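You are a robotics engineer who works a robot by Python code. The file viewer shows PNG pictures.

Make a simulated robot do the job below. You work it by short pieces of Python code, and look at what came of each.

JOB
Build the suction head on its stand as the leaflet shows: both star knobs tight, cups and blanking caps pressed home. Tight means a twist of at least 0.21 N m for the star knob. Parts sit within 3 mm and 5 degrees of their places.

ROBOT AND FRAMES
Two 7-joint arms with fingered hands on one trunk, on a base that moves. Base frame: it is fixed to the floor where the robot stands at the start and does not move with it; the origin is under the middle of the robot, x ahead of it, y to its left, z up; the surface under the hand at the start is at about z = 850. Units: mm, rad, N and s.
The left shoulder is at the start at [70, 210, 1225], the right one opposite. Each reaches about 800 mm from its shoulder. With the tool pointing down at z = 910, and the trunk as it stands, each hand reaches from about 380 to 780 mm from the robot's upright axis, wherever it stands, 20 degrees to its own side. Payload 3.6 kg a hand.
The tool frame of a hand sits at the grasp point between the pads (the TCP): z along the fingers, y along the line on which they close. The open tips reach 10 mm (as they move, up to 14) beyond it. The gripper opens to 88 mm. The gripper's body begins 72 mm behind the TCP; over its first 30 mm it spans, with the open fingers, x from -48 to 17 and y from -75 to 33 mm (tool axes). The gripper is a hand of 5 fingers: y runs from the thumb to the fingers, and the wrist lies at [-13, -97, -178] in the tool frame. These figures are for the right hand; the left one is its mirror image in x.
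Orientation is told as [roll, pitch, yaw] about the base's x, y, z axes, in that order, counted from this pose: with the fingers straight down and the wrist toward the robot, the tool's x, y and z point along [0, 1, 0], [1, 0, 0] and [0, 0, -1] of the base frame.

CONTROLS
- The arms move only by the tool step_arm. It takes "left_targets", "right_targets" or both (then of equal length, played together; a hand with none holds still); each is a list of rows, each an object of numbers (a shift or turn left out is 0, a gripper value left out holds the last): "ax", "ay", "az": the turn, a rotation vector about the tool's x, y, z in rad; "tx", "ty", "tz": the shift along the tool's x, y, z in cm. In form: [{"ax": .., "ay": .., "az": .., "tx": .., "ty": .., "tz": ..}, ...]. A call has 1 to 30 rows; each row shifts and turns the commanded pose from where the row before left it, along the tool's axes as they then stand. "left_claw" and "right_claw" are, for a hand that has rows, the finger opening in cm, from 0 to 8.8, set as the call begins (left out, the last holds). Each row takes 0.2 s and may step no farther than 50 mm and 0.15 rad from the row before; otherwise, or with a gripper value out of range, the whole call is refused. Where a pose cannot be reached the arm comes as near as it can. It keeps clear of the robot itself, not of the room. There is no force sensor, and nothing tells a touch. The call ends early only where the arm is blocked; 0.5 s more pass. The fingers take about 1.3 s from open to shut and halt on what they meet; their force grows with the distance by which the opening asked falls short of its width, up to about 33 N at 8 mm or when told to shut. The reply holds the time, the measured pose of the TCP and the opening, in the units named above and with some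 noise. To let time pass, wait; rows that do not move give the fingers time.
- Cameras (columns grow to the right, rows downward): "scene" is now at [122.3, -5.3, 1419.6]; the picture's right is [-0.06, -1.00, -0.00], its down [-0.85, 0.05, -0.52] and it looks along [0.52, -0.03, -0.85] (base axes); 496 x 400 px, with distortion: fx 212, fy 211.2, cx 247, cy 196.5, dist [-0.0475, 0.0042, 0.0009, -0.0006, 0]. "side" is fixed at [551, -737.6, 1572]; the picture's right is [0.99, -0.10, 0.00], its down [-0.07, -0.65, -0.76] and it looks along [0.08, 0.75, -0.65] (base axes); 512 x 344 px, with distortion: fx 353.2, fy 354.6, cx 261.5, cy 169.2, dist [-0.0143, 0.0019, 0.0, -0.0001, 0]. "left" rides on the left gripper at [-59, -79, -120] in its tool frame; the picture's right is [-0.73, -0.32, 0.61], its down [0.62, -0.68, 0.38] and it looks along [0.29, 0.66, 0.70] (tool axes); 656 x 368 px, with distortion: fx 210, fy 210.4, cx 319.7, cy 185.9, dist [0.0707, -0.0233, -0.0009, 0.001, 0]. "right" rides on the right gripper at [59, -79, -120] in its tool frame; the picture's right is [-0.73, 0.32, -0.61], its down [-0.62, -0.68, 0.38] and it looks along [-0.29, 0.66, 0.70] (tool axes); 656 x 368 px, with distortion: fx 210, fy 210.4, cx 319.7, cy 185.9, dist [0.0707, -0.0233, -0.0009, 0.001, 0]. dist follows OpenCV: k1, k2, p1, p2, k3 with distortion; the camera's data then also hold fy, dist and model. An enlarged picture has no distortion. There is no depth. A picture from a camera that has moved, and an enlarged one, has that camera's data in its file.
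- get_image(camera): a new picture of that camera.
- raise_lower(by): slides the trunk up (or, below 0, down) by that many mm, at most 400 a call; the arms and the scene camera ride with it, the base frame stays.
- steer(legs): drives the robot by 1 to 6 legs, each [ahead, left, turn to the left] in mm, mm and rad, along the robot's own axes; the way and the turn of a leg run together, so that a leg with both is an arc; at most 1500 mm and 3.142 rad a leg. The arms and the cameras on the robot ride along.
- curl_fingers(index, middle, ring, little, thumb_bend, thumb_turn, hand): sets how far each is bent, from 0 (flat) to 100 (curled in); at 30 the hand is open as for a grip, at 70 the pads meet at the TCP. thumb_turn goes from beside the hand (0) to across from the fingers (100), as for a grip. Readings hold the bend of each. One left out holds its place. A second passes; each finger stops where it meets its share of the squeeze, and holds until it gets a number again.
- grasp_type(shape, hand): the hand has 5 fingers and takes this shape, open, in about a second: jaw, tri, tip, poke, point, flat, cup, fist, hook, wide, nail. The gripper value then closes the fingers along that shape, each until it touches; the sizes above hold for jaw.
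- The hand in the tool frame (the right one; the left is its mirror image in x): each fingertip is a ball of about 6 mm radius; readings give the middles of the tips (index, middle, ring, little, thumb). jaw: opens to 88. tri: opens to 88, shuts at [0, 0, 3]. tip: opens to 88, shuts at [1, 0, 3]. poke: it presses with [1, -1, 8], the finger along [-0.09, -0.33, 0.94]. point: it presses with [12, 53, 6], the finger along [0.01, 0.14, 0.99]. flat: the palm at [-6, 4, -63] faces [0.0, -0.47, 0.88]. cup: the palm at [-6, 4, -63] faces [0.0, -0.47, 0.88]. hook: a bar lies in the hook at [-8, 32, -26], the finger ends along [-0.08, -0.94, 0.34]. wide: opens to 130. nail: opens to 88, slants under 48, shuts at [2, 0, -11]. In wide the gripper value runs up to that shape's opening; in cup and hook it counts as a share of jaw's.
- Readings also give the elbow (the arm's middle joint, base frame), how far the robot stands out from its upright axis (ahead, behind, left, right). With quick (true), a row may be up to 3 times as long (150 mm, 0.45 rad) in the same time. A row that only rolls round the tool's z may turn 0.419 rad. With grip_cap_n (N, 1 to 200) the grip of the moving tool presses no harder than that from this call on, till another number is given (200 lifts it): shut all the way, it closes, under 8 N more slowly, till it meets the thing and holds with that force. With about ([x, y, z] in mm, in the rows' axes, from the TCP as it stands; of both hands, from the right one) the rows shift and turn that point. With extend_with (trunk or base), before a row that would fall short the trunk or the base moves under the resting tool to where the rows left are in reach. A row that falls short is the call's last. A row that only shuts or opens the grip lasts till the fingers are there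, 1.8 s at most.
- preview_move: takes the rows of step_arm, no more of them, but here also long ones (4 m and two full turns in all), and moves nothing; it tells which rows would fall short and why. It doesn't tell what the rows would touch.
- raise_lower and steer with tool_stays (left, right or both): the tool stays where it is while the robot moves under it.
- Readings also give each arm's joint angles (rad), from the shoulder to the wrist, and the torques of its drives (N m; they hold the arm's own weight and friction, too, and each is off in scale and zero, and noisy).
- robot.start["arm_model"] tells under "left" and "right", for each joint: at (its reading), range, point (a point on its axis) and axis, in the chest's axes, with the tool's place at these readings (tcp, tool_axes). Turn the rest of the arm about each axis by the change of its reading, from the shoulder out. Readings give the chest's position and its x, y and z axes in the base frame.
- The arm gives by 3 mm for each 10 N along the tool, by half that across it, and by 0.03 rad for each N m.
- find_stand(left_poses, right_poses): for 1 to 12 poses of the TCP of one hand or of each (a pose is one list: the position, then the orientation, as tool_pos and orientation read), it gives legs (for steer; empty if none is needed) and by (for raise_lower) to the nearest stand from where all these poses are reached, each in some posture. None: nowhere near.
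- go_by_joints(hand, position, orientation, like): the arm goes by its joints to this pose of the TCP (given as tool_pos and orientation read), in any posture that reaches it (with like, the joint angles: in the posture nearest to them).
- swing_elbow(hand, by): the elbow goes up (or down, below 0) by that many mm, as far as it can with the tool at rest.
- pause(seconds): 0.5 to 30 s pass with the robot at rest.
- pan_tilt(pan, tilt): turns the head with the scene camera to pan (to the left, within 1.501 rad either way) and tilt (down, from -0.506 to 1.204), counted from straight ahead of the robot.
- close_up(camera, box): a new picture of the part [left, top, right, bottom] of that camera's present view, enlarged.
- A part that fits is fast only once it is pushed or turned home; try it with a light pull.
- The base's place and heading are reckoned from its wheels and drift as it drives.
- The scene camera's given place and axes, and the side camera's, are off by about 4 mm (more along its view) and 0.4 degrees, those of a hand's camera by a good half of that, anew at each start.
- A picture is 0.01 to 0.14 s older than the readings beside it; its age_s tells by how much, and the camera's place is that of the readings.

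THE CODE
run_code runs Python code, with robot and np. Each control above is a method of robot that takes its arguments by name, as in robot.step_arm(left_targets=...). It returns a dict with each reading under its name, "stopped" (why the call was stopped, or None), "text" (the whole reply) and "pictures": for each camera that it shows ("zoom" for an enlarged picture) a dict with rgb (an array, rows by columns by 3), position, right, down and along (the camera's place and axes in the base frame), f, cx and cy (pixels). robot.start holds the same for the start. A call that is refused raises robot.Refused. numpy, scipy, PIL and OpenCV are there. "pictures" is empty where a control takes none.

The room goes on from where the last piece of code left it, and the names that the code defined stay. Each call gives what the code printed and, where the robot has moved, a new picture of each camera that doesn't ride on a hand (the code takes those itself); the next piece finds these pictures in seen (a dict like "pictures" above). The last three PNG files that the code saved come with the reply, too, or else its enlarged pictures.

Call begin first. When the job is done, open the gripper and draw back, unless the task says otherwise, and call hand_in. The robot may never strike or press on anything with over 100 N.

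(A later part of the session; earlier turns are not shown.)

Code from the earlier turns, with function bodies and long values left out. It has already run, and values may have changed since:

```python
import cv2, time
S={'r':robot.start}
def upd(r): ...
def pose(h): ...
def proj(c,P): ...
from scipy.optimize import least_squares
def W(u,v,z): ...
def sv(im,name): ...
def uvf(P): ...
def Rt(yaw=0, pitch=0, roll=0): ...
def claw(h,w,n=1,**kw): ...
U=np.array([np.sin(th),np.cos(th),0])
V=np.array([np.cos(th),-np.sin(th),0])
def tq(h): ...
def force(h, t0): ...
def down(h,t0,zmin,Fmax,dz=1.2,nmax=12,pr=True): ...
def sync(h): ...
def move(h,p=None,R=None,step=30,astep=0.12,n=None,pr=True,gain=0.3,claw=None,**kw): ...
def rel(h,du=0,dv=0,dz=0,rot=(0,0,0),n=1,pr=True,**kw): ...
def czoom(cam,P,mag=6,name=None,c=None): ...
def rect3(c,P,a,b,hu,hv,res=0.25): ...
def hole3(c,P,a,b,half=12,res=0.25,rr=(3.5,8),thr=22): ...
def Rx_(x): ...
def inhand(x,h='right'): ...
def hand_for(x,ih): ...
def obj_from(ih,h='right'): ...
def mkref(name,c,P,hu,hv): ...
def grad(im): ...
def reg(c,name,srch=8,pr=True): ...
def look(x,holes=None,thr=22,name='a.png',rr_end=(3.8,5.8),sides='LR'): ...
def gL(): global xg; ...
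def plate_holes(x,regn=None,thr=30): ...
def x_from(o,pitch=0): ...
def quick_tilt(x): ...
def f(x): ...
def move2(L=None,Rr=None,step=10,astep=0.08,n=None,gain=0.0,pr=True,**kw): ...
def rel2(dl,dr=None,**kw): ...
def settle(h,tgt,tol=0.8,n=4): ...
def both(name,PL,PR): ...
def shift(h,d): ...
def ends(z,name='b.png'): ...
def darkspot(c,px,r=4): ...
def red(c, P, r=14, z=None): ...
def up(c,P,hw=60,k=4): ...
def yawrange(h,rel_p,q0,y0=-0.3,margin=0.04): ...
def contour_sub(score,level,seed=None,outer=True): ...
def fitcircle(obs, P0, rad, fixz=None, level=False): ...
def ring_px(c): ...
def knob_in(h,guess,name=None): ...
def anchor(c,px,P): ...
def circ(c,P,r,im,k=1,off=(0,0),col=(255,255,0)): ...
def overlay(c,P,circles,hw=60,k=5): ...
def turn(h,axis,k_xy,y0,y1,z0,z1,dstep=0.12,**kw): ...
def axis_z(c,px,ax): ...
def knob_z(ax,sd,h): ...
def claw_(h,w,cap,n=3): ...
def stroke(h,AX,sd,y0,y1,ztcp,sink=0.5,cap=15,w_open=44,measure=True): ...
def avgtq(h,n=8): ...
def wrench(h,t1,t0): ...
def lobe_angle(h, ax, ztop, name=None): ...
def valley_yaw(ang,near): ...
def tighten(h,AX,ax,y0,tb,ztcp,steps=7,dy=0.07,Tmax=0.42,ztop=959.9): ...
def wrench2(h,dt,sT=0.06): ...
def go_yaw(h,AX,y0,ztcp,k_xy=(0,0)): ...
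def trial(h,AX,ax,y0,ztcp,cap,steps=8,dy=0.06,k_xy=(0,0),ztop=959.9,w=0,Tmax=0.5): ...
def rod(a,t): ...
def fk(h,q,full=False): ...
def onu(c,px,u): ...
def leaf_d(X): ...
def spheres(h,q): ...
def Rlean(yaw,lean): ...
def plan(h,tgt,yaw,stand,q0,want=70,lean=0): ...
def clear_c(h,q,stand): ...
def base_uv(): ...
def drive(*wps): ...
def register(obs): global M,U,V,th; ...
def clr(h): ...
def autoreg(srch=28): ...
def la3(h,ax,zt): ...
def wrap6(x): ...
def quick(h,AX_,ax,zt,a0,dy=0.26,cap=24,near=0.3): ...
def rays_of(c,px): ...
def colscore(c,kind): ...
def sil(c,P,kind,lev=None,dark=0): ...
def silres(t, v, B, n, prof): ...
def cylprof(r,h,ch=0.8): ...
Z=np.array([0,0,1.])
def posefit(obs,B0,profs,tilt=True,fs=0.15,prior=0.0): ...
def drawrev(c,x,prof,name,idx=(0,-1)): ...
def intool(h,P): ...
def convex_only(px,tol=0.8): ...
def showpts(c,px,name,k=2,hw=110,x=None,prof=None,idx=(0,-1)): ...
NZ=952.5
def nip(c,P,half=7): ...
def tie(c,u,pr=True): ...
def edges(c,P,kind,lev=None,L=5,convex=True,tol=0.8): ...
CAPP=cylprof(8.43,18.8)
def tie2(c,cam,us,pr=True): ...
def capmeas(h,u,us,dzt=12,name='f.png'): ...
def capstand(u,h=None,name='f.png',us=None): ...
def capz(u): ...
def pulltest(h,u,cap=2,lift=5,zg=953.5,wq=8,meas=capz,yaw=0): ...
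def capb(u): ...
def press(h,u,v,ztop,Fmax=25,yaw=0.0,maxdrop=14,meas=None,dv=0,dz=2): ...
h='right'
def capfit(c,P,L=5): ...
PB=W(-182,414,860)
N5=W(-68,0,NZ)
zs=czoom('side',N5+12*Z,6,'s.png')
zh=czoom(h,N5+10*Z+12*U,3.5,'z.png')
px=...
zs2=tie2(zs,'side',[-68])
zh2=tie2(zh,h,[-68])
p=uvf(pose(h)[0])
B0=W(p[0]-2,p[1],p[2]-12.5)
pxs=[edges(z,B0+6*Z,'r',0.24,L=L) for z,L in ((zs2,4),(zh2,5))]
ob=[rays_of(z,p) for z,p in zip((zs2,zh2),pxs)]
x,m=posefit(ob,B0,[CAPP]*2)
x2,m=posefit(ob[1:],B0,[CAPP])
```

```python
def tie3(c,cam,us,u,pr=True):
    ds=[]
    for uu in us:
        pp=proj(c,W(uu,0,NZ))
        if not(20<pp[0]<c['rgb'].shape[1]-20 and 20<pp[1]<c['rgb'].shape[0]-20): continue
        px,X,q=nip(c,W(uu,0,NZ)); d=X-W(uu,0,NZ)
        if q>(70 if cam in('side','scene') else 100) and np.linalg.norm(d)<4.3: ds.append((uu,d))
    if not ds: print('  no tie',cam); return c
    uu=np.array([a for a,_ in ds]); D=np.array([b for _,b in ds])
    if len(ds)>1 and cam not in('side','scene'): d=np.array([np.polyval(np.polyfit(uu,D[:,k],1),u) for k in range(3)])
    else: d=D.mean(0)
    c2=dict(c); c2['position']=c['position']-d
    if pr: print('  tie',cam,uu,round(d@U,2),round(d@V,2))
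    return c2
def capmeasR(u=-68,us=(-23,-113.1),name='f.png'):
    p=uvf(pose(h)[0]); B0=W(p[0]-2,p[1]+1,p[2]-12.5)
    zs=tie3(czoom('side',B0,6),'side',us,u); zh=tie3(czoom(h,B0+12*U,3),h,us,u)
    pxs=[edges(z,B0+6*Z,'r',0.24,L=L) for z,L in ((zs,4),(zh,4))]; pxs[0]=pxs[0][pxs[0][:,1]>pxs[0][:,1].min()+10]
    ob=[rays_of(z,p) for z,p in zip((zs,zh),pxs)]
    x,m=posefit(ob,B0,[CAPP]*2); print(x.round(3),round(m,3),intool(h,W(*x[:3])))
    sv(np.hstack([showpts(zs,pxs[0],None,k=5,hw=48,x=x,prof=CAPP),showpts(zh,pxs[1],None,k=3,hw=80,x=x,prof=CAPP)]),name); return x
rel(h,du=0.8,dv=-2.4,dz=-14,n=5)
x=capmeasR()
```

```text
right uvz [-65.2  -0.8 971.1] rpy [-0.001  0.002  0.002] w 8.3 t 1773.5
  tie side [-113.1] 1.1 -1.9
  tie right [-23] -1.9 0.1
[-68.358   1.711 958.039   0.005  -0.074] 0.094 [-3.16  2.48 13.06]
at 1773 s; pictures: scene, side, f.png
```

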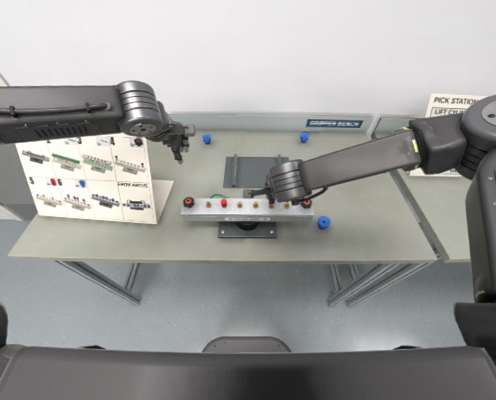

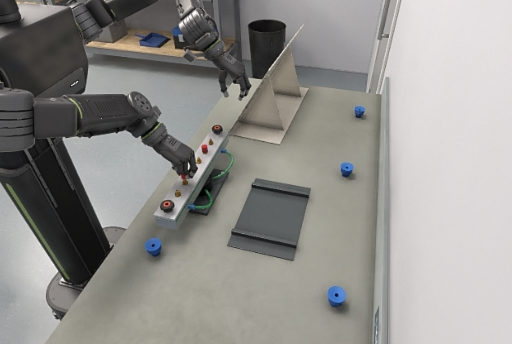

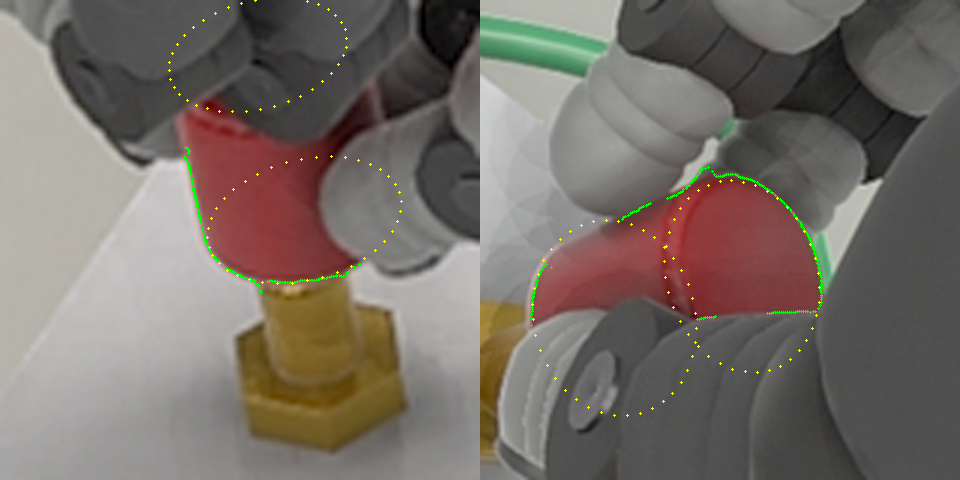

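```python
rel(h,dv=-0.6,dz=-2,n=2); t0=avgtq(h,4)[0]
F=down(h,t0,955,5,dz=1.5,nmax=11)
x=capmeasR()
```

```text
right uvz [-64.3  -0.8 970.2] rpy [-0.001  0.002  0.002] w 8.3 t 1774.5
    [-64.5  -0.4 967.2] [-0.001  0.002  0.002] F [-0.2 -0.   0.3] w 10.0
    [-64.   -0.5 965.6] [-0.001  0.002  0.002] F [ 0.1  0.5 -0.4] w 8.6
    [-64.   -0.5 965.7] [-0.001  0.002  0.002] F [-0.2  0.1  0.2] w 7.0
    [-64.4  -1.6 964.1] [-0.002  0.002  0.002] F [-0.3  0.7  0.1] w 7.5
    [-63.5  -1.2 961.3] [-0.002  0.002  0.002] F [-0.6  0.2  0.8] w 6.8
    [-63.5  -1.2 961.1] [-0.001  0.002  0.002] F [-0.7 -0.4  1.5] w 6.7
    [-63.3  -1.6 958.1] [-0.001  0.002  0.002] F [-1.  -1.1  2.6] w 6.7
    [-64.6  -1.3 956.8] [-0.001  0.002  0.002] F [-0.5 -0.8  1.4] w 6.7
    [-64.2   0.7 957.7] [-0.001  0.002  0.002] F [-0.4 -0.7  1. ] w 6.7
    [-63.8  -0.5 955. ] [-0.001  0.002  0.002] F [-0.9  0.4  1.1] w 6.6
    [-64.3  -0.4 953.7] [-0.001  0.002  0.002] F [-1.2 -0.7  2. ] w 8.1
  tie side [-113.1] 0.8 -1.7
  tie right [-23] -1.7 0.5
[-70.099   2.559 942.48    0.181  -0.24 ] 0.117 [-5.81  2.94 11.22]
at 1785 s; pictures: scene, side, f.png
```

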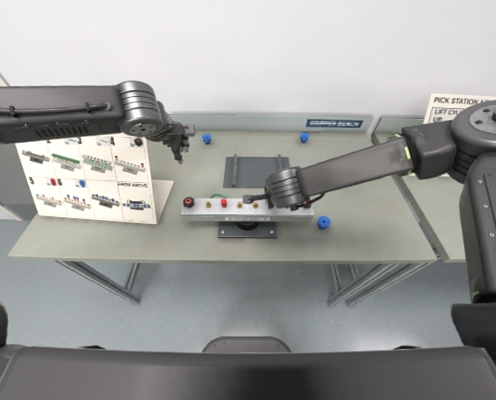

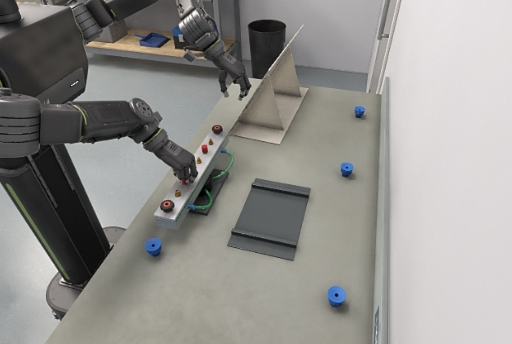

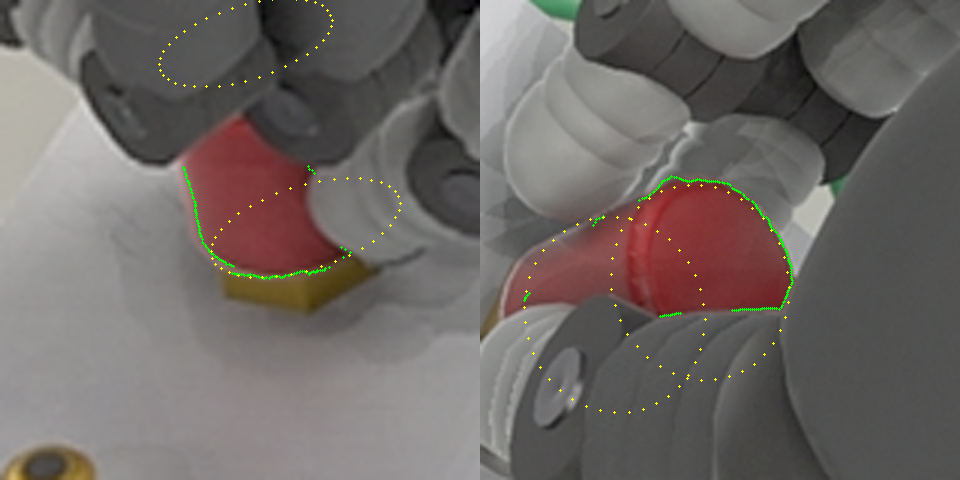

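```python
claw(h,30,n=5,grip_cap_n=8); sync(h); rel(h,dz=25,n=3); rel(h,dz=30,n=2)
x=capstand(-68,h)
upd(robot.grasp_type(shape='poke',hand=h)); print(S['r'][h+'_fingertips'])
```

```text
right w 28.6 [[8.1, 19.6, 3.5], [-6.5, 20.4, 2.5], [-21.2, -5.8, -46.9], [-30.7, -7.7, -52.2], [0.1, -22.3, 2.9]] [57.0, 57.0, 95.0, 97.0, 57.0, 100.0]
right uvz [-63.5  -0.5 978.4] rpy [-0.001  0.002  0.002] w 28.6 t 1788.5
right uvz [ -64.8   -1.3 1006.9] rpy [-0.001  0.002  0.002] w 28.6 t 1789.4
  tie side -23 [ 1.1 -1.5] 97
   side on-axis z 941.7 0.27
  tie side -23 [-0.8  0.3] 133
   scene on-axis z 940.89 0.17
  tie right -23 [-0.8 -1. ] 183
   right on-axis z 940.47 0.13
all [-68.023  -0.331 941.479   0.01   -0.016] 0.099
[[0.7, 4.5, 4.5], [-6.9, -2.9, -36.5], [-21.2, -5.8, -43.9], [-33.4, -6.5, -45.4], [9.0, 0.5, -32.9]]
at 1791 s; pictures: scene, side, f.png
```

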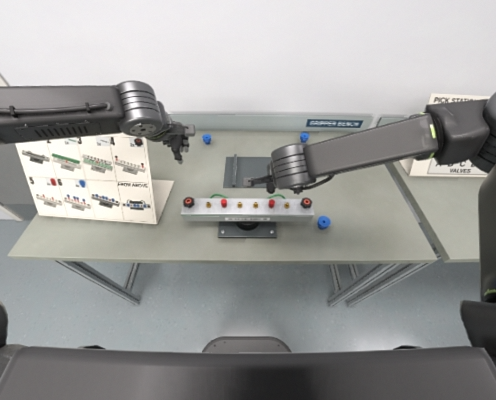

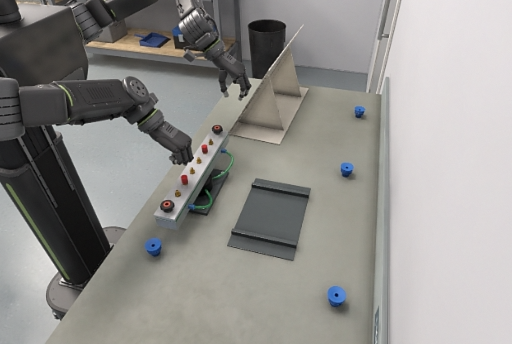

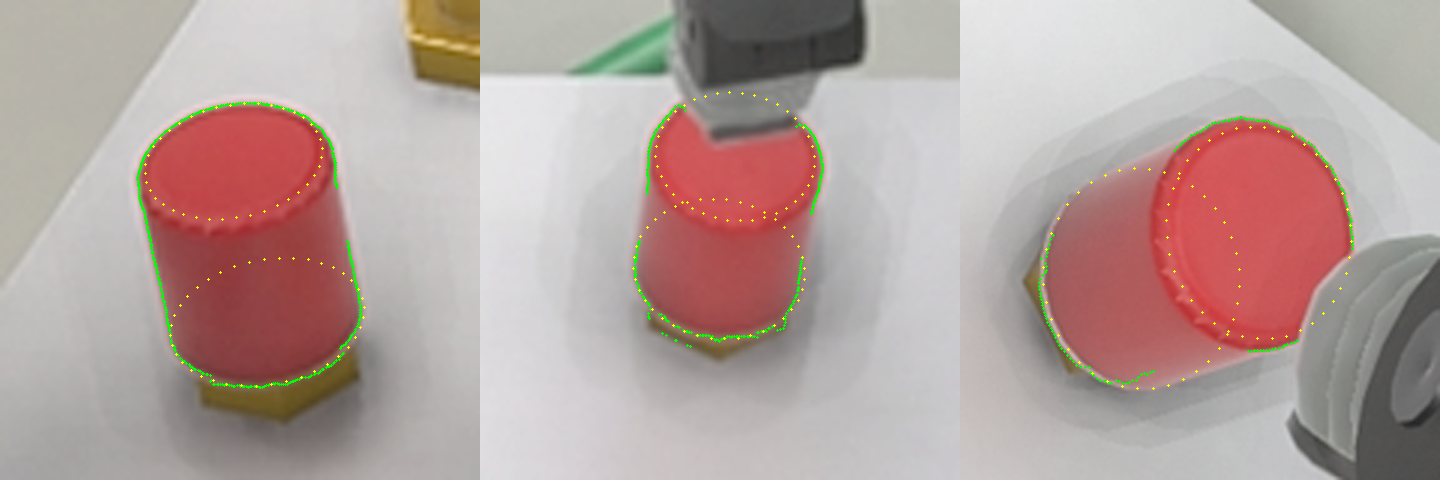

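```python
upd(robot.pause(seconds=1.0)); print(S['r'][h+'_fingertips'][0])
def capb(u,us=(-113.1,)):
    z=tie3(czoom('side',W(u,0,952),6),'side',us,u,pr=False); px=edges(z,W(u,0,946),'r',0.24,L=4)
    px=px[px[:,1]>px[:,1].max()-22]; o=rays_of(z,px)
    s=least_squares(lambda x: silres(*o,W(u,x[1],x[0]),Z,CAPP),[942,0],loss='soft_l1',f_scale=0.1); return s.x.round(2)
F=press(h,-68,0,960.3,Fmax=23,meas=capb,maxdrop=14)
z=czoom('side',W(-68,0,955),6,'s.png')
rel(h,dz=14,n=4); rel(h,dz=30,n=2); sync(h); print(capb(-68))
upd(robot.grasp_type(shape='tri',hand=h)); claw_(h,32,8)
pulltest(h,-68,meas=capb,lift=6)
```

```text
[1.8, -1.3, 2.3]
right uvz [-69.7   0.9 972.7] rpy [-0.001 -0.005 -0.006] w 0.0 t 1795.5
  cmd -2.0 tcp [-70.2   1.  970. ] tip [-67.8  -1.2 967.6] F [-0.3 -0.3  0.5] [941.73  -0.07]
  cmd -4.0 tcp [-70.1   0.9 969. ] tip [-67.9  -1.  966.2] F [-0.2 -0.   5.4] [941.53   0.28]
  cmd -6.0 tcp [-69.7   0.9 968.5] tip [-68.1  -0.6 966. ] F [-0.3 -2.1 11.4] [941.88   0.49]
  cmd -8.0 tcp [-69.3   0.8 969.8] tip [-67.7  -0.7 967.3] F [-0.  -0.3 12.3] [941.9    0.49]
  cmd -10.0 tcp [-69.7   2.4 970.8] tip [-68.1   1.5 969.5] F [-1.2 -0.1 17.7] [941.89   0.48]
  cmd -12.0 tcp [-68.1   1.2 970. ] tip [-67.2   1.2 968.1] F [-1.2  0.9 22.4] [941.87   0.49]
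  cmd -14.0 tcp [-69.2   2.4 968.9] tip [-67.3   1.4 967.4] F [-1.6  4.1 25.8] [941.94   0.48]
right uvz [-70.2   1.4 973.1] rpy [ 0.    -0.003 -0.004] w 0.0 t 1807.0
right uvz [ -69.8    0.9 1003.1] rpy [-0.    -0.004 -0.004] w 0.0 t 1807.9
[941.58   0.2 ]
right uvz [-68.6  -0.8 953.4] rpy [ 0.002 -0.002  0.004] w 32.6 t 1813.6
before [942.07   0.41]
gripped 12.1 [942.04   0.68] [[7.3, 9.9, 2.4], [-7.8, 10.5, 4.2], [0.0, -13.8, 1.9]]
   [-67.6  -0.9 954.4] [ 0.3 -0.3 -1.5] 11.7 [941.99   0.61]
   [-67.1  -1.1 955.7] [-0.4  0.4 -2.5] 11.7 [942.03   0.64]
   [-68.   -1.  955.2] [ 1.1  1.3 -4.2] 11.8 [942.15   0.56]
   [-68.6  -0.6 956.9] [ 0.6  1.1 -3.3] 11.8 [942.21   0.54]
   [-68.6  -0.6 957.1] [ 0.5  0.2 -2.3] 11.8 [942.     0.55]
   [-69.5   0.3 957. ] [ 0.9  0.8 -3.9] 11.8 [941.92   0.56]
after [941.8    0.34]
at 1826 s; pictures: scene, side, s.png
```

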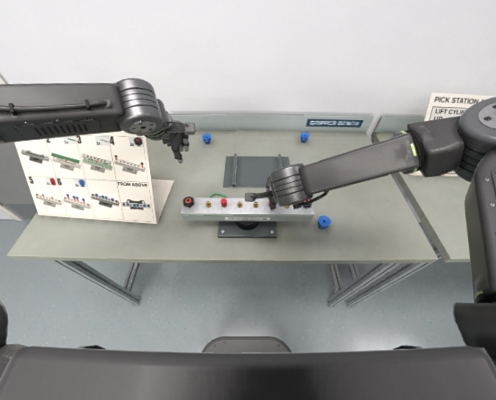

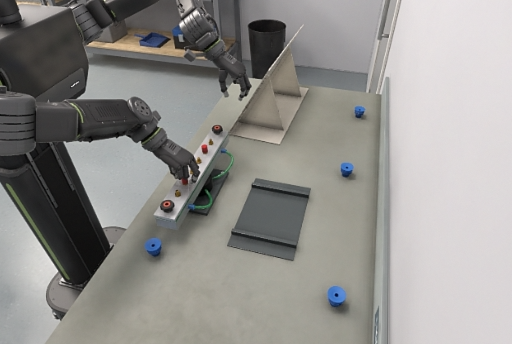

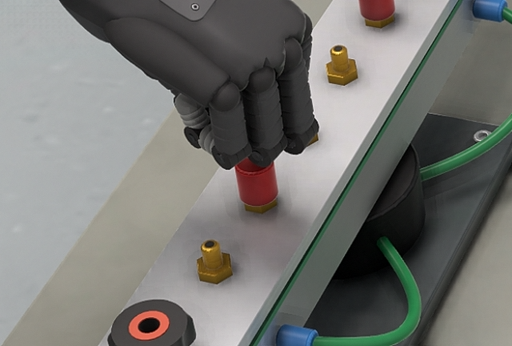

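```python
sync(h); rel(h,dz=55,n=3); print(capz(68),capstand(-68,h,name='f0.png'))
claw_(h,60,12)
move(h,W(-238,-20,1010),Rt(0),pr=False)
CA=W(-238,-17,866)
zs=czoom('side',CA,6); zc=czoom('scene',CA,6)
move(h,W(-290,-20,930),Rt(0))
zh=czoom(h,CA,4); 
sv(np.hstack([cv2.resize(z['rgb'][z['rgb'].shape[0]//2-170:z['rgb'].shape[0]//2+170,z['rgb'].shape[1]//2-170:z['rgb'].shape[1]//2+170],None,fx=1.5,fy=1.5) for z in (zs,zc,zh)]),'f.png')
```

```text
right uvz [ -69.5   -1.6 1014.9] rpy [ 0.002 -0.002  0.004] w 29.3 t 1827.0
  tie side -23 [ 1.2 -1.6] 111
   side on-axis z 941.46 0.13
  tie side -23 [-0.9  0.1] 129
   scene on-axis z 941.53 0.16
  tie right -23 [-1.4 -0.6] 177
   right on-axis z 941.82 0.29
all [-68.321  -0.027 941.624   0.009  -0.005] 0.114
[941.62   0.21] [-68.321  -0.027 941.624   0.009  -0.005]
right uvz [-291.4  -20.9  930.4] rpy [ 0.002 -0.001 -0.005] w 61.4 t 1832.1
at 1832 s; pictures: scene, side, f0.png, f.png
```

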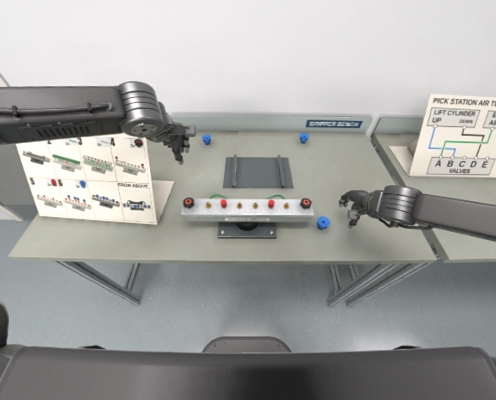

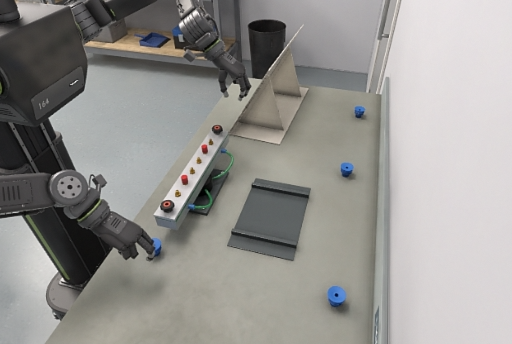

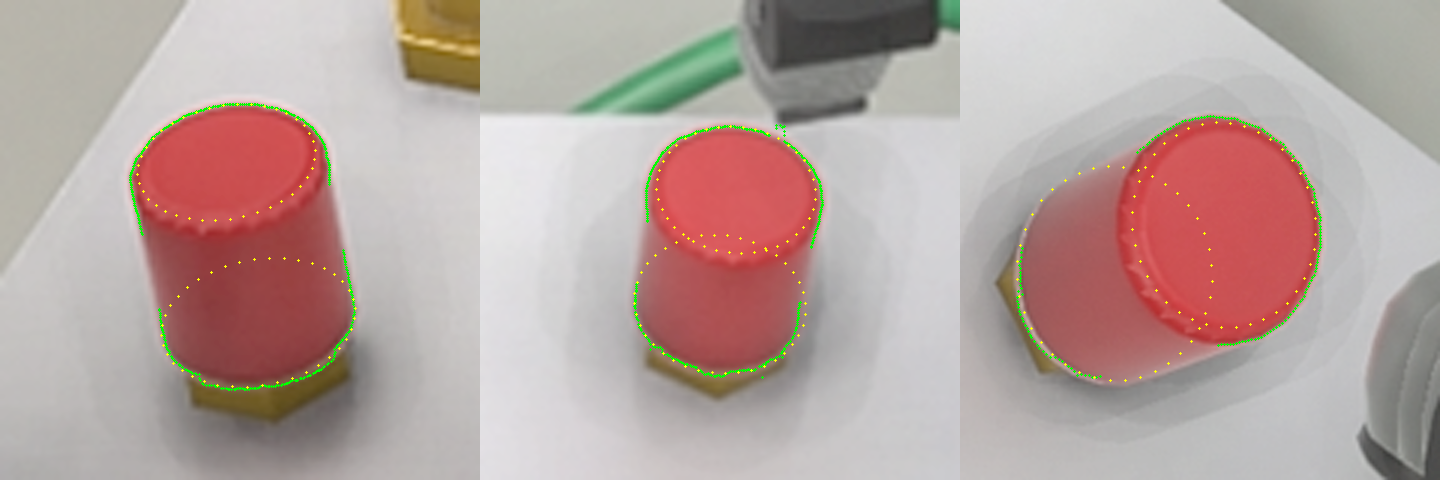

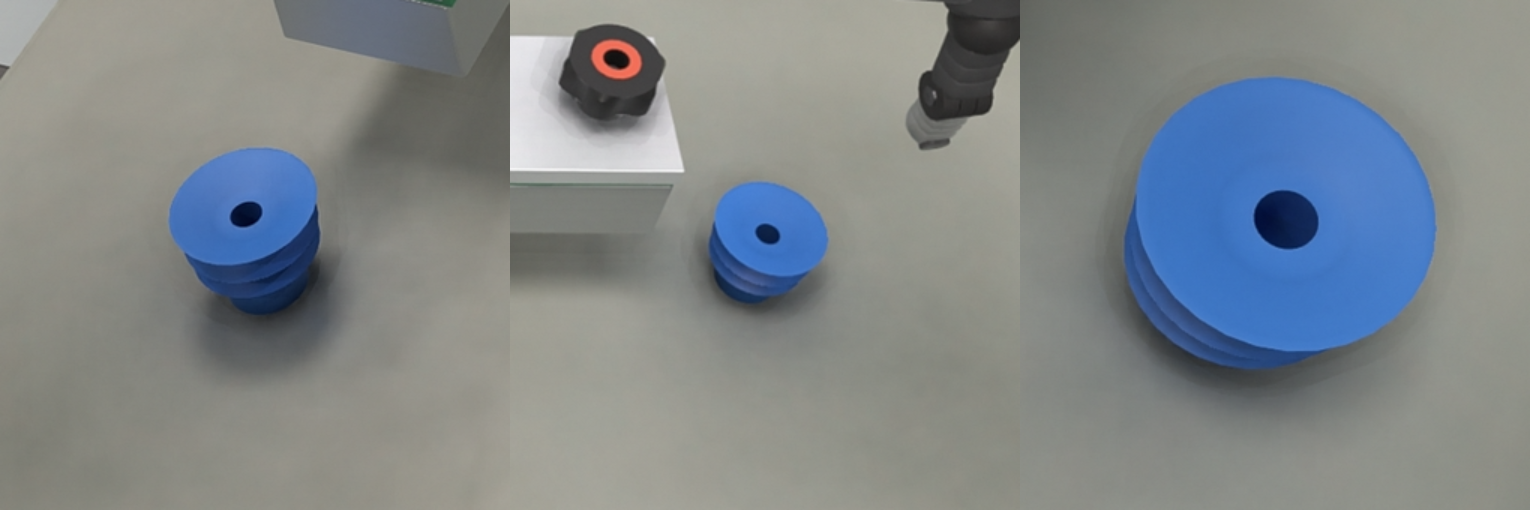

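```python
CC=W(176,410,866); CB=W(-253,427,866); CD=W(529,423,866)
views=[(zs,CA),(zc,CA),(czoom('scene',CC,6),CC),(czoom('side',CC,6),CC),(czoom('side',CD,6),CD),(czoom('scene',CB,6),CB),(czoom('side',CB,6),CB),(czoom('left',CC,6),CC)]
def cupprof(p):
    r0,z1,r1,z2,r2,z3,r3=p
    return np.array([0,z1*0.3,z1*0.6,z1,z2,z3]),np.array([r0,r0,r0,r1,r2,r3])
pxs=[edges(z,P,'b',0.14,L=4,convex=False) for z,P in views]; ob=[rays_of(z,p) for (z,P),p in zip(views,pxs)]
def f(x): 
    pr=cupprof(x[:7]); return np.concatenate([silres(*o,W(x[7+2*i],x[8+2*i],850),Z,pr) for i,o in enumerate(ob)])
x0=np.r_[10,16,17,24,18,33,19.5,np.concatenate([uvf(P)[:2] for z,P in views])]
s=least_squares(f,x0,loss='soft_l1',f_scale=0.2); print(s.x[:7].round(2),np.median(np.abs(s.fun))); print(s.x[7:].reshape(-1,2).round(2))
CUPP=cupprof(s.x[:7])
ims=[showpts(z,p,None,k=4,hw=60,x=np.r_[s.x[7+2*i:9+2*i],850,0,0],prof=CUPP,idx=(0,3,4,5)) for i,((z,P),p) in enumerate(zip(views,pxs))]
sv(np.vstack([np.hstack(ims[:3]),np.hstack([ims[4],ims[5],ims[7]])]),'f.png')
```

```text
[10.93 16.53 16.89 24.68 17.84 34.6  19.42] 0.05655972459539158
[[-235.82  -18.02]
 [-236.43  -17.9 ]
 [ 178.05  405.41]
 [ 178.1   407.6 ]
 [ 525.04  424.16]
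 [-249.2   420.  ]
 [-249.97  423.65]
 [ 179.83  404.78]]
at 1832 s; pictures: f.png
```

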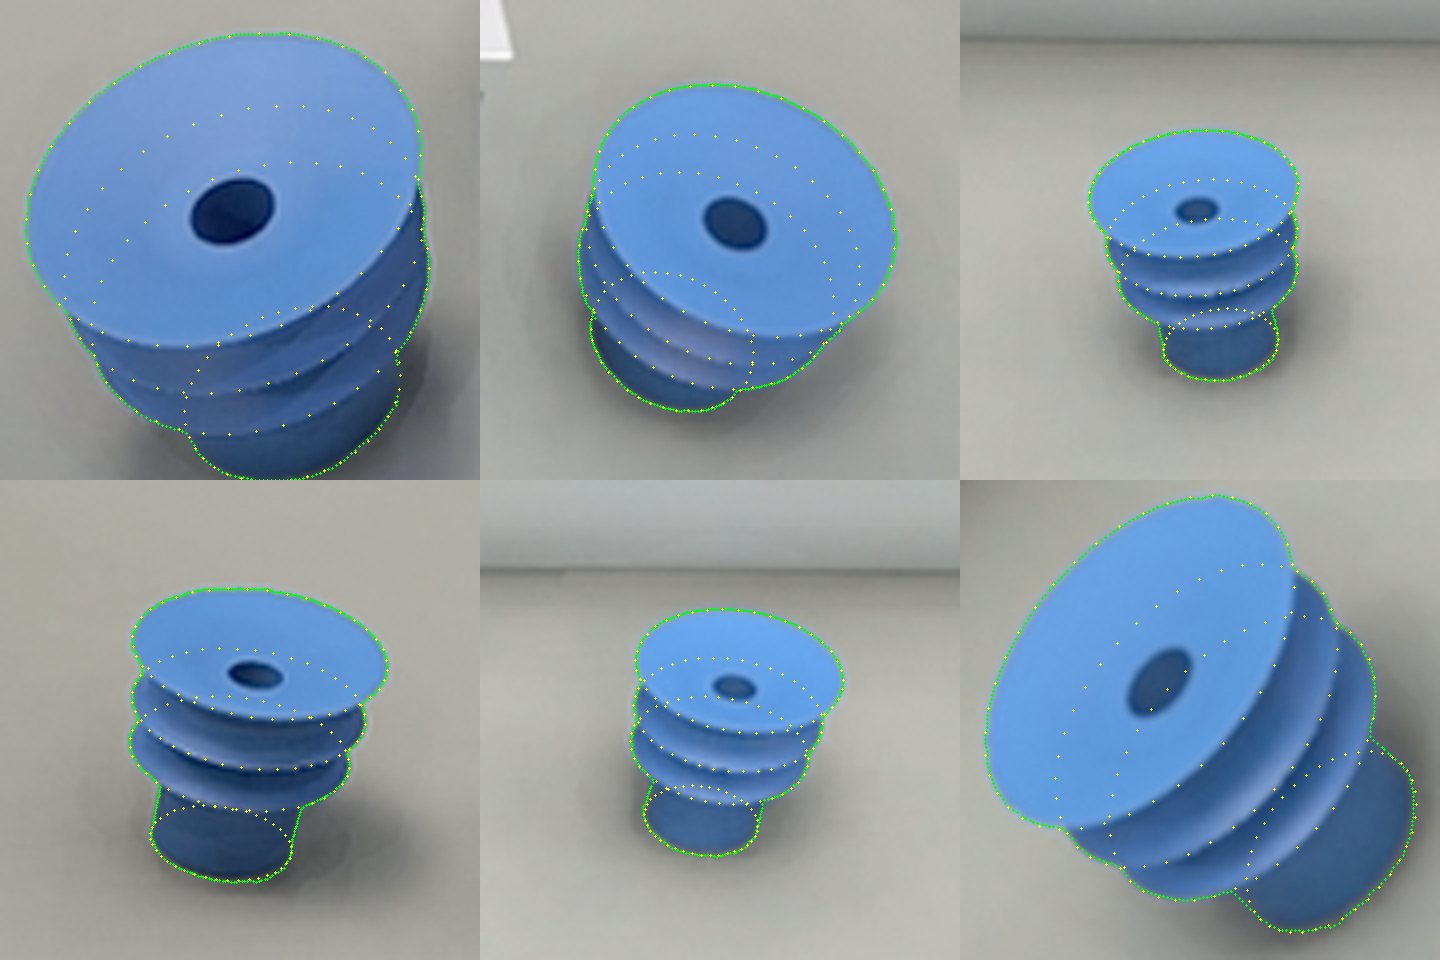

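```python
def cupfit(c,P,z0=850,L=5,pr=True,convex=True):
    px=edges(c,P,'b',0.14,L=L,convex=convex); o=rays_of(c,px); q=uvf(P)
    s=least_squares(lambda x: silres(*o,W(x[0],x[1],z0),Z,CUPP),q[:2],loss='soft_l1',f_scale=0.3)
    s=least_squares(lambda x: silres(*o,W(x[0],x[1],z0),Z,CUPP),s.x,loss='cauchy',f_scale=0.15)
    if pr: print('cup',s.x.round(2),'med',np.median(np.abs(s.fun)).round(2))
    return s.x
cupfit(zh,CA)
claw_(h,54,12); move(h,W(-236,-18.6,930),Rt(0),pr=False); move(h,W(-236,-18.6,900),Rt(0))
p=cupfit(czoom(h,CA,3),CA); print(intool(h,W(p[0],p[1],870)))
move(h,W(-236,-18.6,874),Rt(0),n=5); settle(h,[-236,-18.6,873.6],tol=0.7)
z=czoom(h,CA,3,'z.png'); p=cupfit(z,CA); print(intool(h,W(p[0],p[1],870)))
```

```text
cup [-236.62  -17.72] med 0.13
right uvz [-236.9  -19.2  899.8] rpy [ 0.002 -0.001 -0.005] w 54.0 t 1834.7
cup [-238.35  -16.01] med 0.34
[-1.49  3.2  29.8 ]
right uvz [-237.3  -19.5  873.8] rpy [ 0.    -0.001 -0.005] w 54.0 t 1836.1
right uvz [-235.7  -18.3  873.8] rpy [ 0.    -0.001 -0.005] w 54.0 t 1837.0
cup [-237.54  -18.99] med 0.11
[-1.87 -0.66  3.8 ]
at 1837 s; pictures: scene, side, z.png
```

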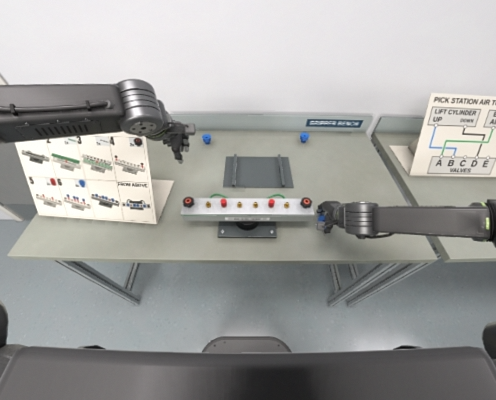

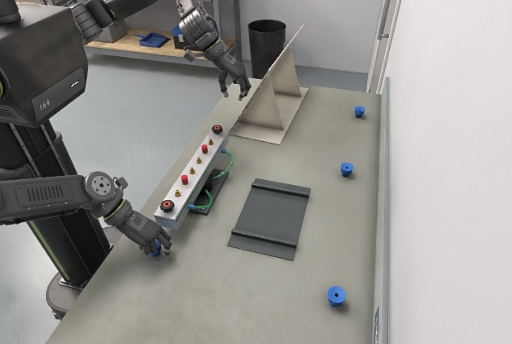

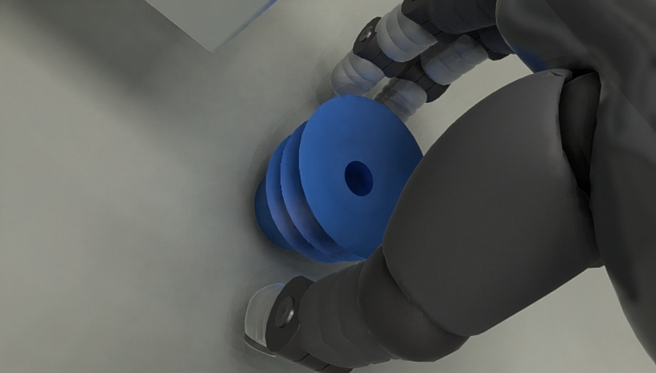

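```python
claw(h,40,n=4,grip_cap_n=6); claw(h,26,n=7,grip_cap_n=8)
z=czoom(h,CA,3,'z.png')
rel(h,dz=8,n=2); rel(h,dz=25,n=3)
def cupinhand(h,name='f.png'):
    p=uvf(pose(h)[0]); B0=W(p[0],p[1],p[2]-23.6); zh=czoom(h,B0+20*Z,3); px=edges(zh,B0+20*Z,'b',0.14,L=5)
    x,m=posefit([rays_of(zh,px)],B0,[CUPP]); print(x.round(3),round(m,3),intool(h,W(*x[:3]))); showpts(zh,px,name,k=2,hw=150,x=x,prof=CUPP,idx=(0,3,4,5)); return x
x=cupinhand(h); print(S['r'][h+'_fingertips'])
```

```text
right w 40.4 [[7.7, 25.3, 3.3], [-7.3, 25.9, 3.1], [-20.7, -5.6, -46.5], [-31.2, -6.8, -51.9], [0.1, -26.9, 2.2]] [52.0, 52.0, 95.0, 96.0, 51.0, 100.0]
right w 28.3 [[7.1, 19.8, 3.7], [-7.3, 19.5, 3.5], [-21.1, -3.9, -54.9], [-30.7, -4.3, -58.5], [1.6, -21.5, 1.6]] [57.0, 57.0, 100.0, 100.0, 57.0, 100.0]
right uvz [-236.4  -17.6  882.4] rpy [-0.    -0.001 -0.003] w 28.2 t 1841.9
right uvz [-235.7  -19.1  907. ] rpy [0.001 0.    0.003] w 28.2 t 1843.0
[-235.681  -17.063  882.629   -0.046    0.249] 0.391 [-0.05  2.02 24.37]
[[7.1, 19.8, 3.7], [-7.3, 19.5, 3.5], [-21.1, -3.9, -54.9], [-30.7, -4.3, -58.5], [-0.2, -21.3, 1.6]]
at 1843 s; pictures: scene, side, z.png, f.png
```

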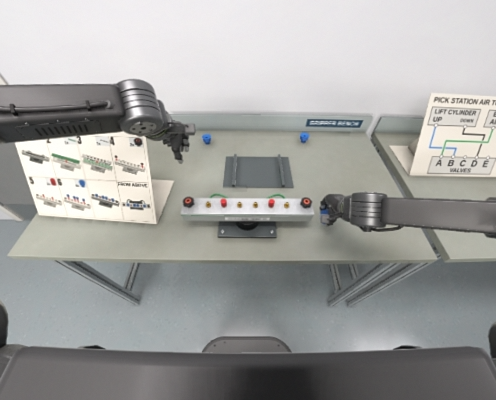

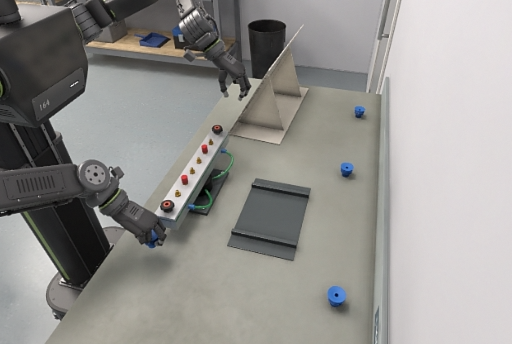

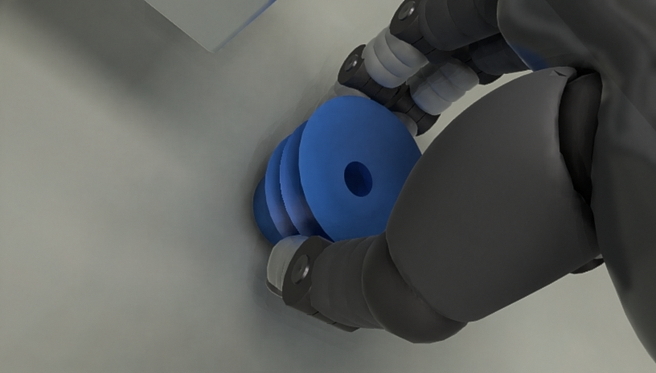

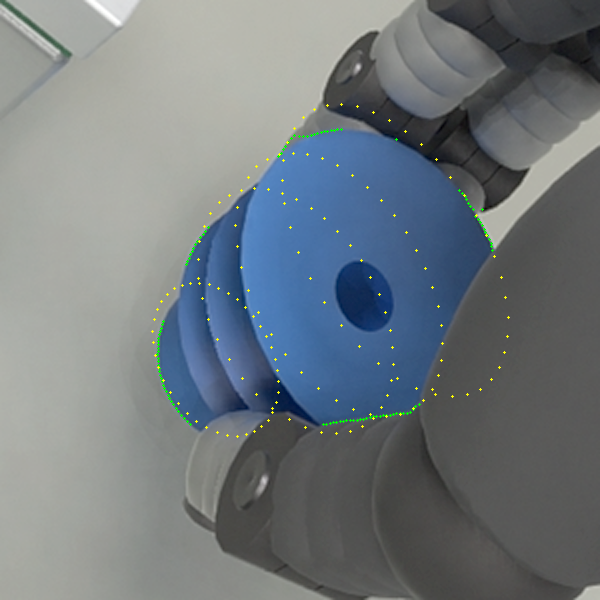

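```python
def posefit2(obs,x0,prof,sig=(3,3,3,0.15,0.15),ths=(2.0,1.2,0.8,0.5,0.4)):
    x=np.array(x0,float); x0=x.copy(); sig=np.array(sig)
    def res(x):
        n=Z+x[3]*U+x[4]*V; n/=np.linalg.norm(n); return np.concatenate([silres(*o,W(*x[:3]),n,prof) for o in obs])
    for th_ in ths:
        k=np.abs(res(x))<th_
        s=least_squares(lambda y: np.r_[res(y)[k],0.3*(y-x0)/sig],x,x_scale=[1,1,1,.05,.05],loss='cauchy',f_scale=th_/3); x=s.x
    r=res(x); k=np.abs(r)<0.3; return x,k,np.sqrt((r[k]**2).mean())
def bestfit(obs,x0,prof,tries=((0,0,0),(2,0,0),(-2,0,0),(0,2,0),(0,-2,0),(0,0,2),(0,0,-2)),**kw):
    out=[]
    for d in tries:
        x,k,e=posefit2(obs,np.array(x0,float)+np.r_[d,0,0],prof,**kw); out.append((k.sum()*(1-e/0.35),x,k,e))
    out.sort(key=lambda t:-t[0]); return out[0][1:]
def cupinhand(h,name='f.png'):
    p=uvf(pose(h)[0]); B0=W(p[0],p[1],p[2]-23.6); zh=czoom(h,B0+20*Z,3); px=edges(zh,B0+20*Z,'b',0.2,L=5,convex=False)
    x,k,e=bestfit([rays_of(zh,px)],np.r_[uvf(B0),0,0],CUPP); print(x.round(3),k.sum(),len(k),round(e,3),intool(h,W(*x[:3]))); showpts(zh,px[k],name,k=2,hw=150,x=x,prof=CUPP,idx=(0,3,4,5)); return x
x=cupinhand(h)
```

```text
[-237.108  -16.691  883.442    0.03     0.002] 150 269 0.064 [-1.48  2.39 23.56]
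at 1843 s; pictures: f.png
```

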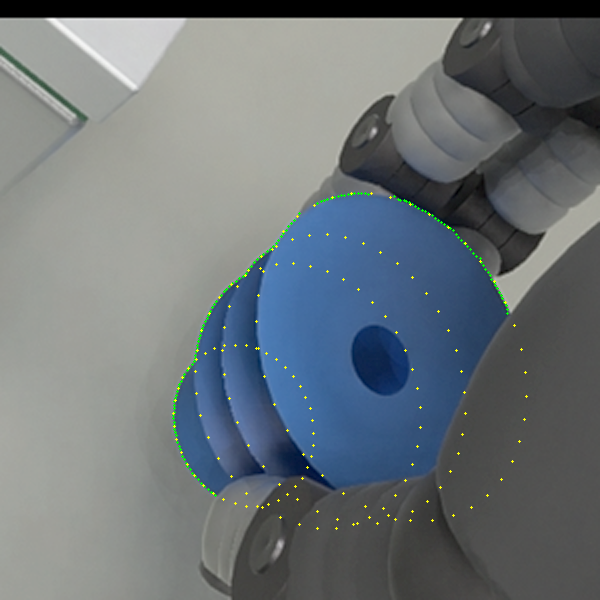

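```python
move(h,W(-236,-18,1012),Rt(0),pr=False); move(h,W(-112,-2,1010),Rt(0),pr=False); move(h,W(-112,-2,997),Rt(0),n=3,pr=False); settle(h,[-112,-2,997])
NIP=[113.1,68,23,-23,-68,-113.1]
def cupmeas(h,u,us,x0=None,name='f.png',cams=('side','scene'),look=12,mag=2.6):
    p=uvf(pose(h)[0]); x0=np.r_[p[0],p[1]+1.5,p[2]-23.6,0,0] if x0 is None else x0; B0=W(*x0[:3]); sg=1 if h=='right' else -1
    zz=[tie3(czoom(h,B0+5*Z+sg*look*U,mag),h,us,u)]+[tie3(czoom(cam,B0+5*Z,6),cam,us,u) for cam in cams]; use=[];pxs=[]
    for z in zz:
        try: px=edges(z,B0+8*Z,'b',0.2,L=4,convex=False); assert len(px)>20; use.append(z); pxs.append(px)
        except Exception: print('  (not seen)')
    ob=[rays_of(z,p_) for z,p_ in zip(use,pxs)]
    x,k,e=bestfit(ob,x0,CUPP); ks=np.split(k,np.cumsum([len(p_) for p_ in pxs])[:-1]); print('all ',x.round(3),[int(a.sum()) for a in ks],round(e,3),intool(h,W(*x[:3])))
    x1,k1,e1=bestfit(ob[:1],x0,CUPP); print('hand',x1.round(3),k1.sum(),round(e1,3))
    sv(np.hstack([showpts(z,p_[kk] if kk.sum()>3 else p_,None,k=kq,hw=240//kq,x=x,prof=CUPP,idx=(0,3,4,5)) for z,p_,kk,kq in zip(use,pxs,ks,(2,3,3))]),name); return x
x=cupmeas(h,-113.1,[-113.1])
```

```text
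right uvz [-112.1   -1.2  996.7] rpy [-0.001  0.     0.003] w 28.2 t 1848.6
  no tie right
  tie side [-113.1] 1.0 -1.9
  tie scene [-113.1] -0.9 -0.1
all  [-111.523   -0.77   973.511   -0.024   -0.003] [13, 145, 113] 0.117 [ 0.62  0.44 23.19]
hand [-112.744   -1.934  973.504   -0.017   -0.002] 128 0.07
at 1849 s; pictures: scene, side, f.png
```

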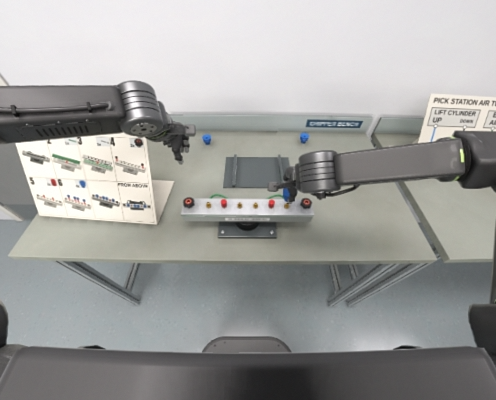

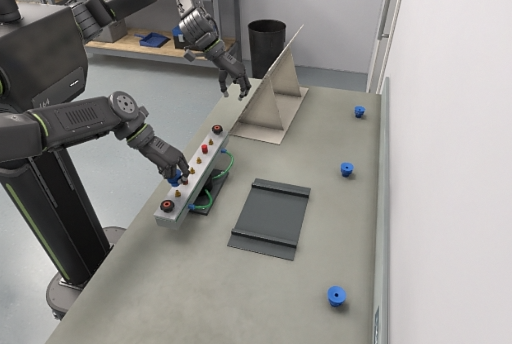

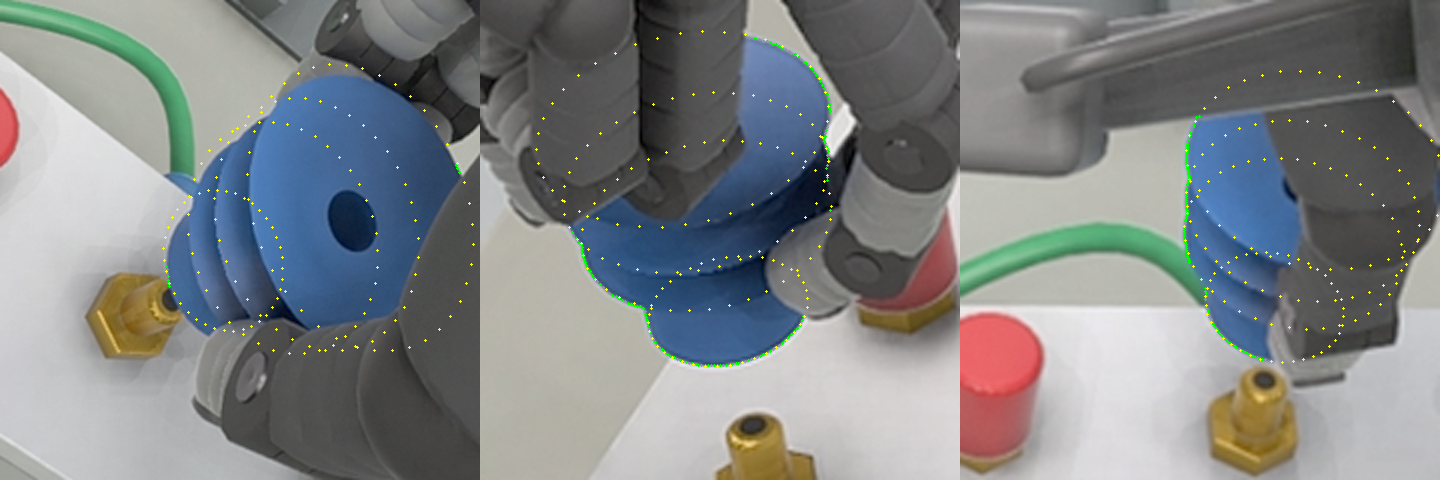

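```python
TIE={'side':(1.0,-1.9),'scene':(-0.9,-0.1)}
def fixed(c,cam): 
    c2=dict(c); c2['position']=c['position']-TIE[cam][0]*U-TIE[cam][1]*V; return c2
def settie(u):
    for cam in ('side','scene'):
        px,X,q=nip(czoom(cam,W(u,0,NZ),6),W(u,0,NZ)); d=uvf(X)-[u,0,NZ]; print(cam,d.round(2),round(q))
        if q>70: TIE[cam]=(d[0],d[1])
def cupmeas2(h,x0=None,name='f.png',pr=True):
    p=uvf(pose(h)[0]); x0=np.r_[p[0],p[1]+0.5,p[2]-23.4,0,0] if x0 is None else x0; B0=W(*x0[:3]); use=[];pxs=[]
    for cam in ('side','scene'):
        z=fixed(czoom(cam,B0+12*Z,6),cam)
        try: px=edges(z,B0+8*Z,'b',0.2,L=4,convex=False); assert len(px)>20; use.append(z); pxs.append(px)
        except Exception: print('  (not seen)',cam)
    ob=[rays_of(z,p_) for z,p_ in zip(use,pxs)]
    x,k,e=bestfit(ob,x0,CUPP); ks=np.split(k,np.cumsum([len(p_) for p_ in pxs])[:-1]); 
    if pr: print('cup ',x.round(3),[int(a.sum()) for a in ks],round(e,3),intool(h,W(*x[:3])))
    sv(np.hstack([showpts(z,p_[kk] if kk.sum()>3 else p_,None,k=3,hw=80,x=x,prof=CUPP,idx=(0,3,4,5)) for z,p_,kk in zip(use,pxs,ks)]),name); return x
rel(h,du=-1.6,dv=0.8,dz=-16,n=5)
x=cupmeas2(h)
```

```text
right uvz [-114.    -1.8  982.3] rpy [-0.001  0.     0.003] w 28.3 t 1850.0
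cup  [-113.488    1.057  958.404   -0.023    0.015] [138, 110] 0.103 [ 0.49  2.81 23.9 ]
at 1850 s; pictures: scene, side, f.png
```

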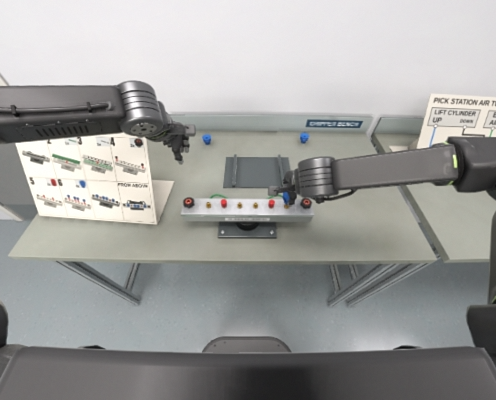

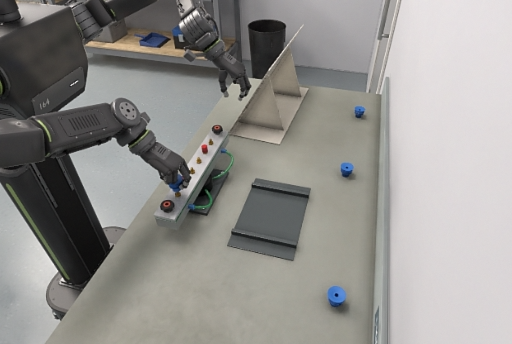

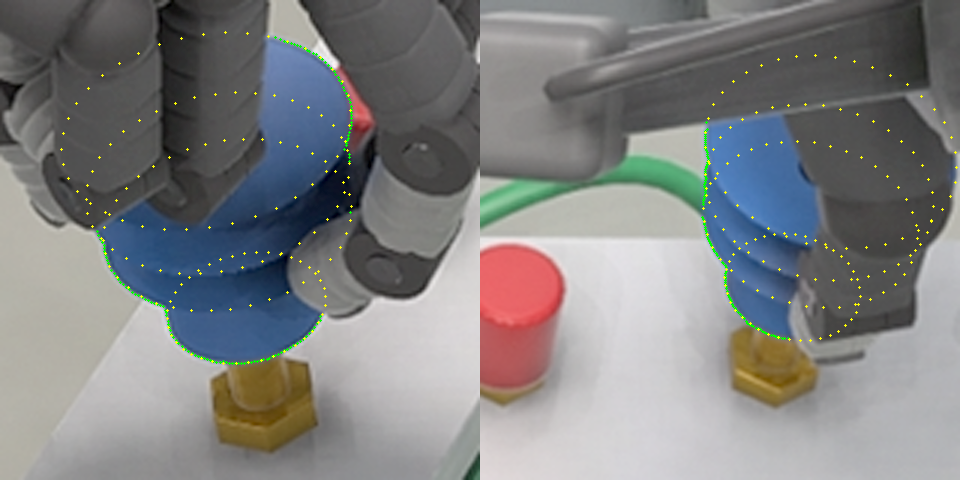

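```python
rel(h,du=0.3,dv=-0.8,dz=-3,n=3); x=cupmeas2(h,name='f0.png'); t0=avgtq(h,4)[0]
def cupdown(h,t0,x,zend=942.3,Fmax=5,dz=1.5,nmax=12):
    for i in range(nmax):
        rel(h,dz=-dz,n=2,pr=False); F=force(h,t0); x=cupmeas2(h,x0=x-np.r_[0,0,dz*0.7,0,0],pr=False)
        print('  ',uvf(pose(h)[0]).round(1),'F',F,'w',S['r'][h+'_width'],'cup',x.round(2))
        if F[2]>Fmax or x[2]<zend or np.hypot(x[3],x[4])>0.15: break
    return x
x=cupdown(h,t0,x)
```

```text
right uvz [-114.    -2.4  977.8] rpy [-0.001  0.     0.003] w 28.2 t 1850.9
cup  [-113.047   -1.169  954.666   -0.016    0.021] [125, 106] 0.114 [ 0.98  1.22 23.13]
   [-113.5   -2.5  976.2] F [-0.2 -0.6  0.7] w 28.6 cup [-112.63   -0.88  952.84   -0.01    0.03]
   [-114.7   -1.2  973.7] F [0.4 0.5 0.6] w 26.4 cup [-113.42   -0.63  951.56    0.      0.02]
   [-114.6   -2.5  974.8] F [-0.   1.5  2.8] w 26.3 cup [-113.24   -0.64  951.36    0.01   -0.  ]
   [-114.7   -1.9  972.6] F [-0.1  0.5 -0.4] w 27.0 cup [-113.23   -0.24  949.38    0.03   -0.01]
   [-113.2   -2.6  971.1] F [-0.   0.3  0.2] w 27.8 cup [-113.29   -0.1   947.97    0.03   -0.04]
   [-114.4   -3.5  969.9] F [-0.1  1.4  0.8] w 24.9 cup [-113.37   -0.18  947.12    0.05   -0.03]
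   [-113.1   -2.3  969.6] F [-0.3 -0.1  2.1] w 24.0 cup [-113.3    -0.08  946.06    0.07   -0.05]
   [-112.8   -3.7  967.1] F [-0.5  0.1  1.9] w 24.3 cup [-113.35    0.15  944.44    0.08   -0.05]
   [-113.    -3.1  966.1] F [-0.2 -0.3  1.6] w 24.3 cup [-113.39    0.03  943.02    0.05   -0.04]
   [-115.2   -1.6  964.6] F [-0.2 -0.2  1.5] w 26.4 cup [-113.25   -0.26  942.43    0.     -0.02]
   [-115.    -2.1  964.1] F [0.4 2.3 0.2] w 25.3 cup [-113.12   -0.39  942.4    -0.     -0.01]
   [-114.3   -4.3  960.6] F [-0.2 -2.1  0.7] w 25.8 cup [-113.35    0.14  942.38    0.02   -0.04]
at 1864 s; pictures: scene, side, f0.png, f.png
```

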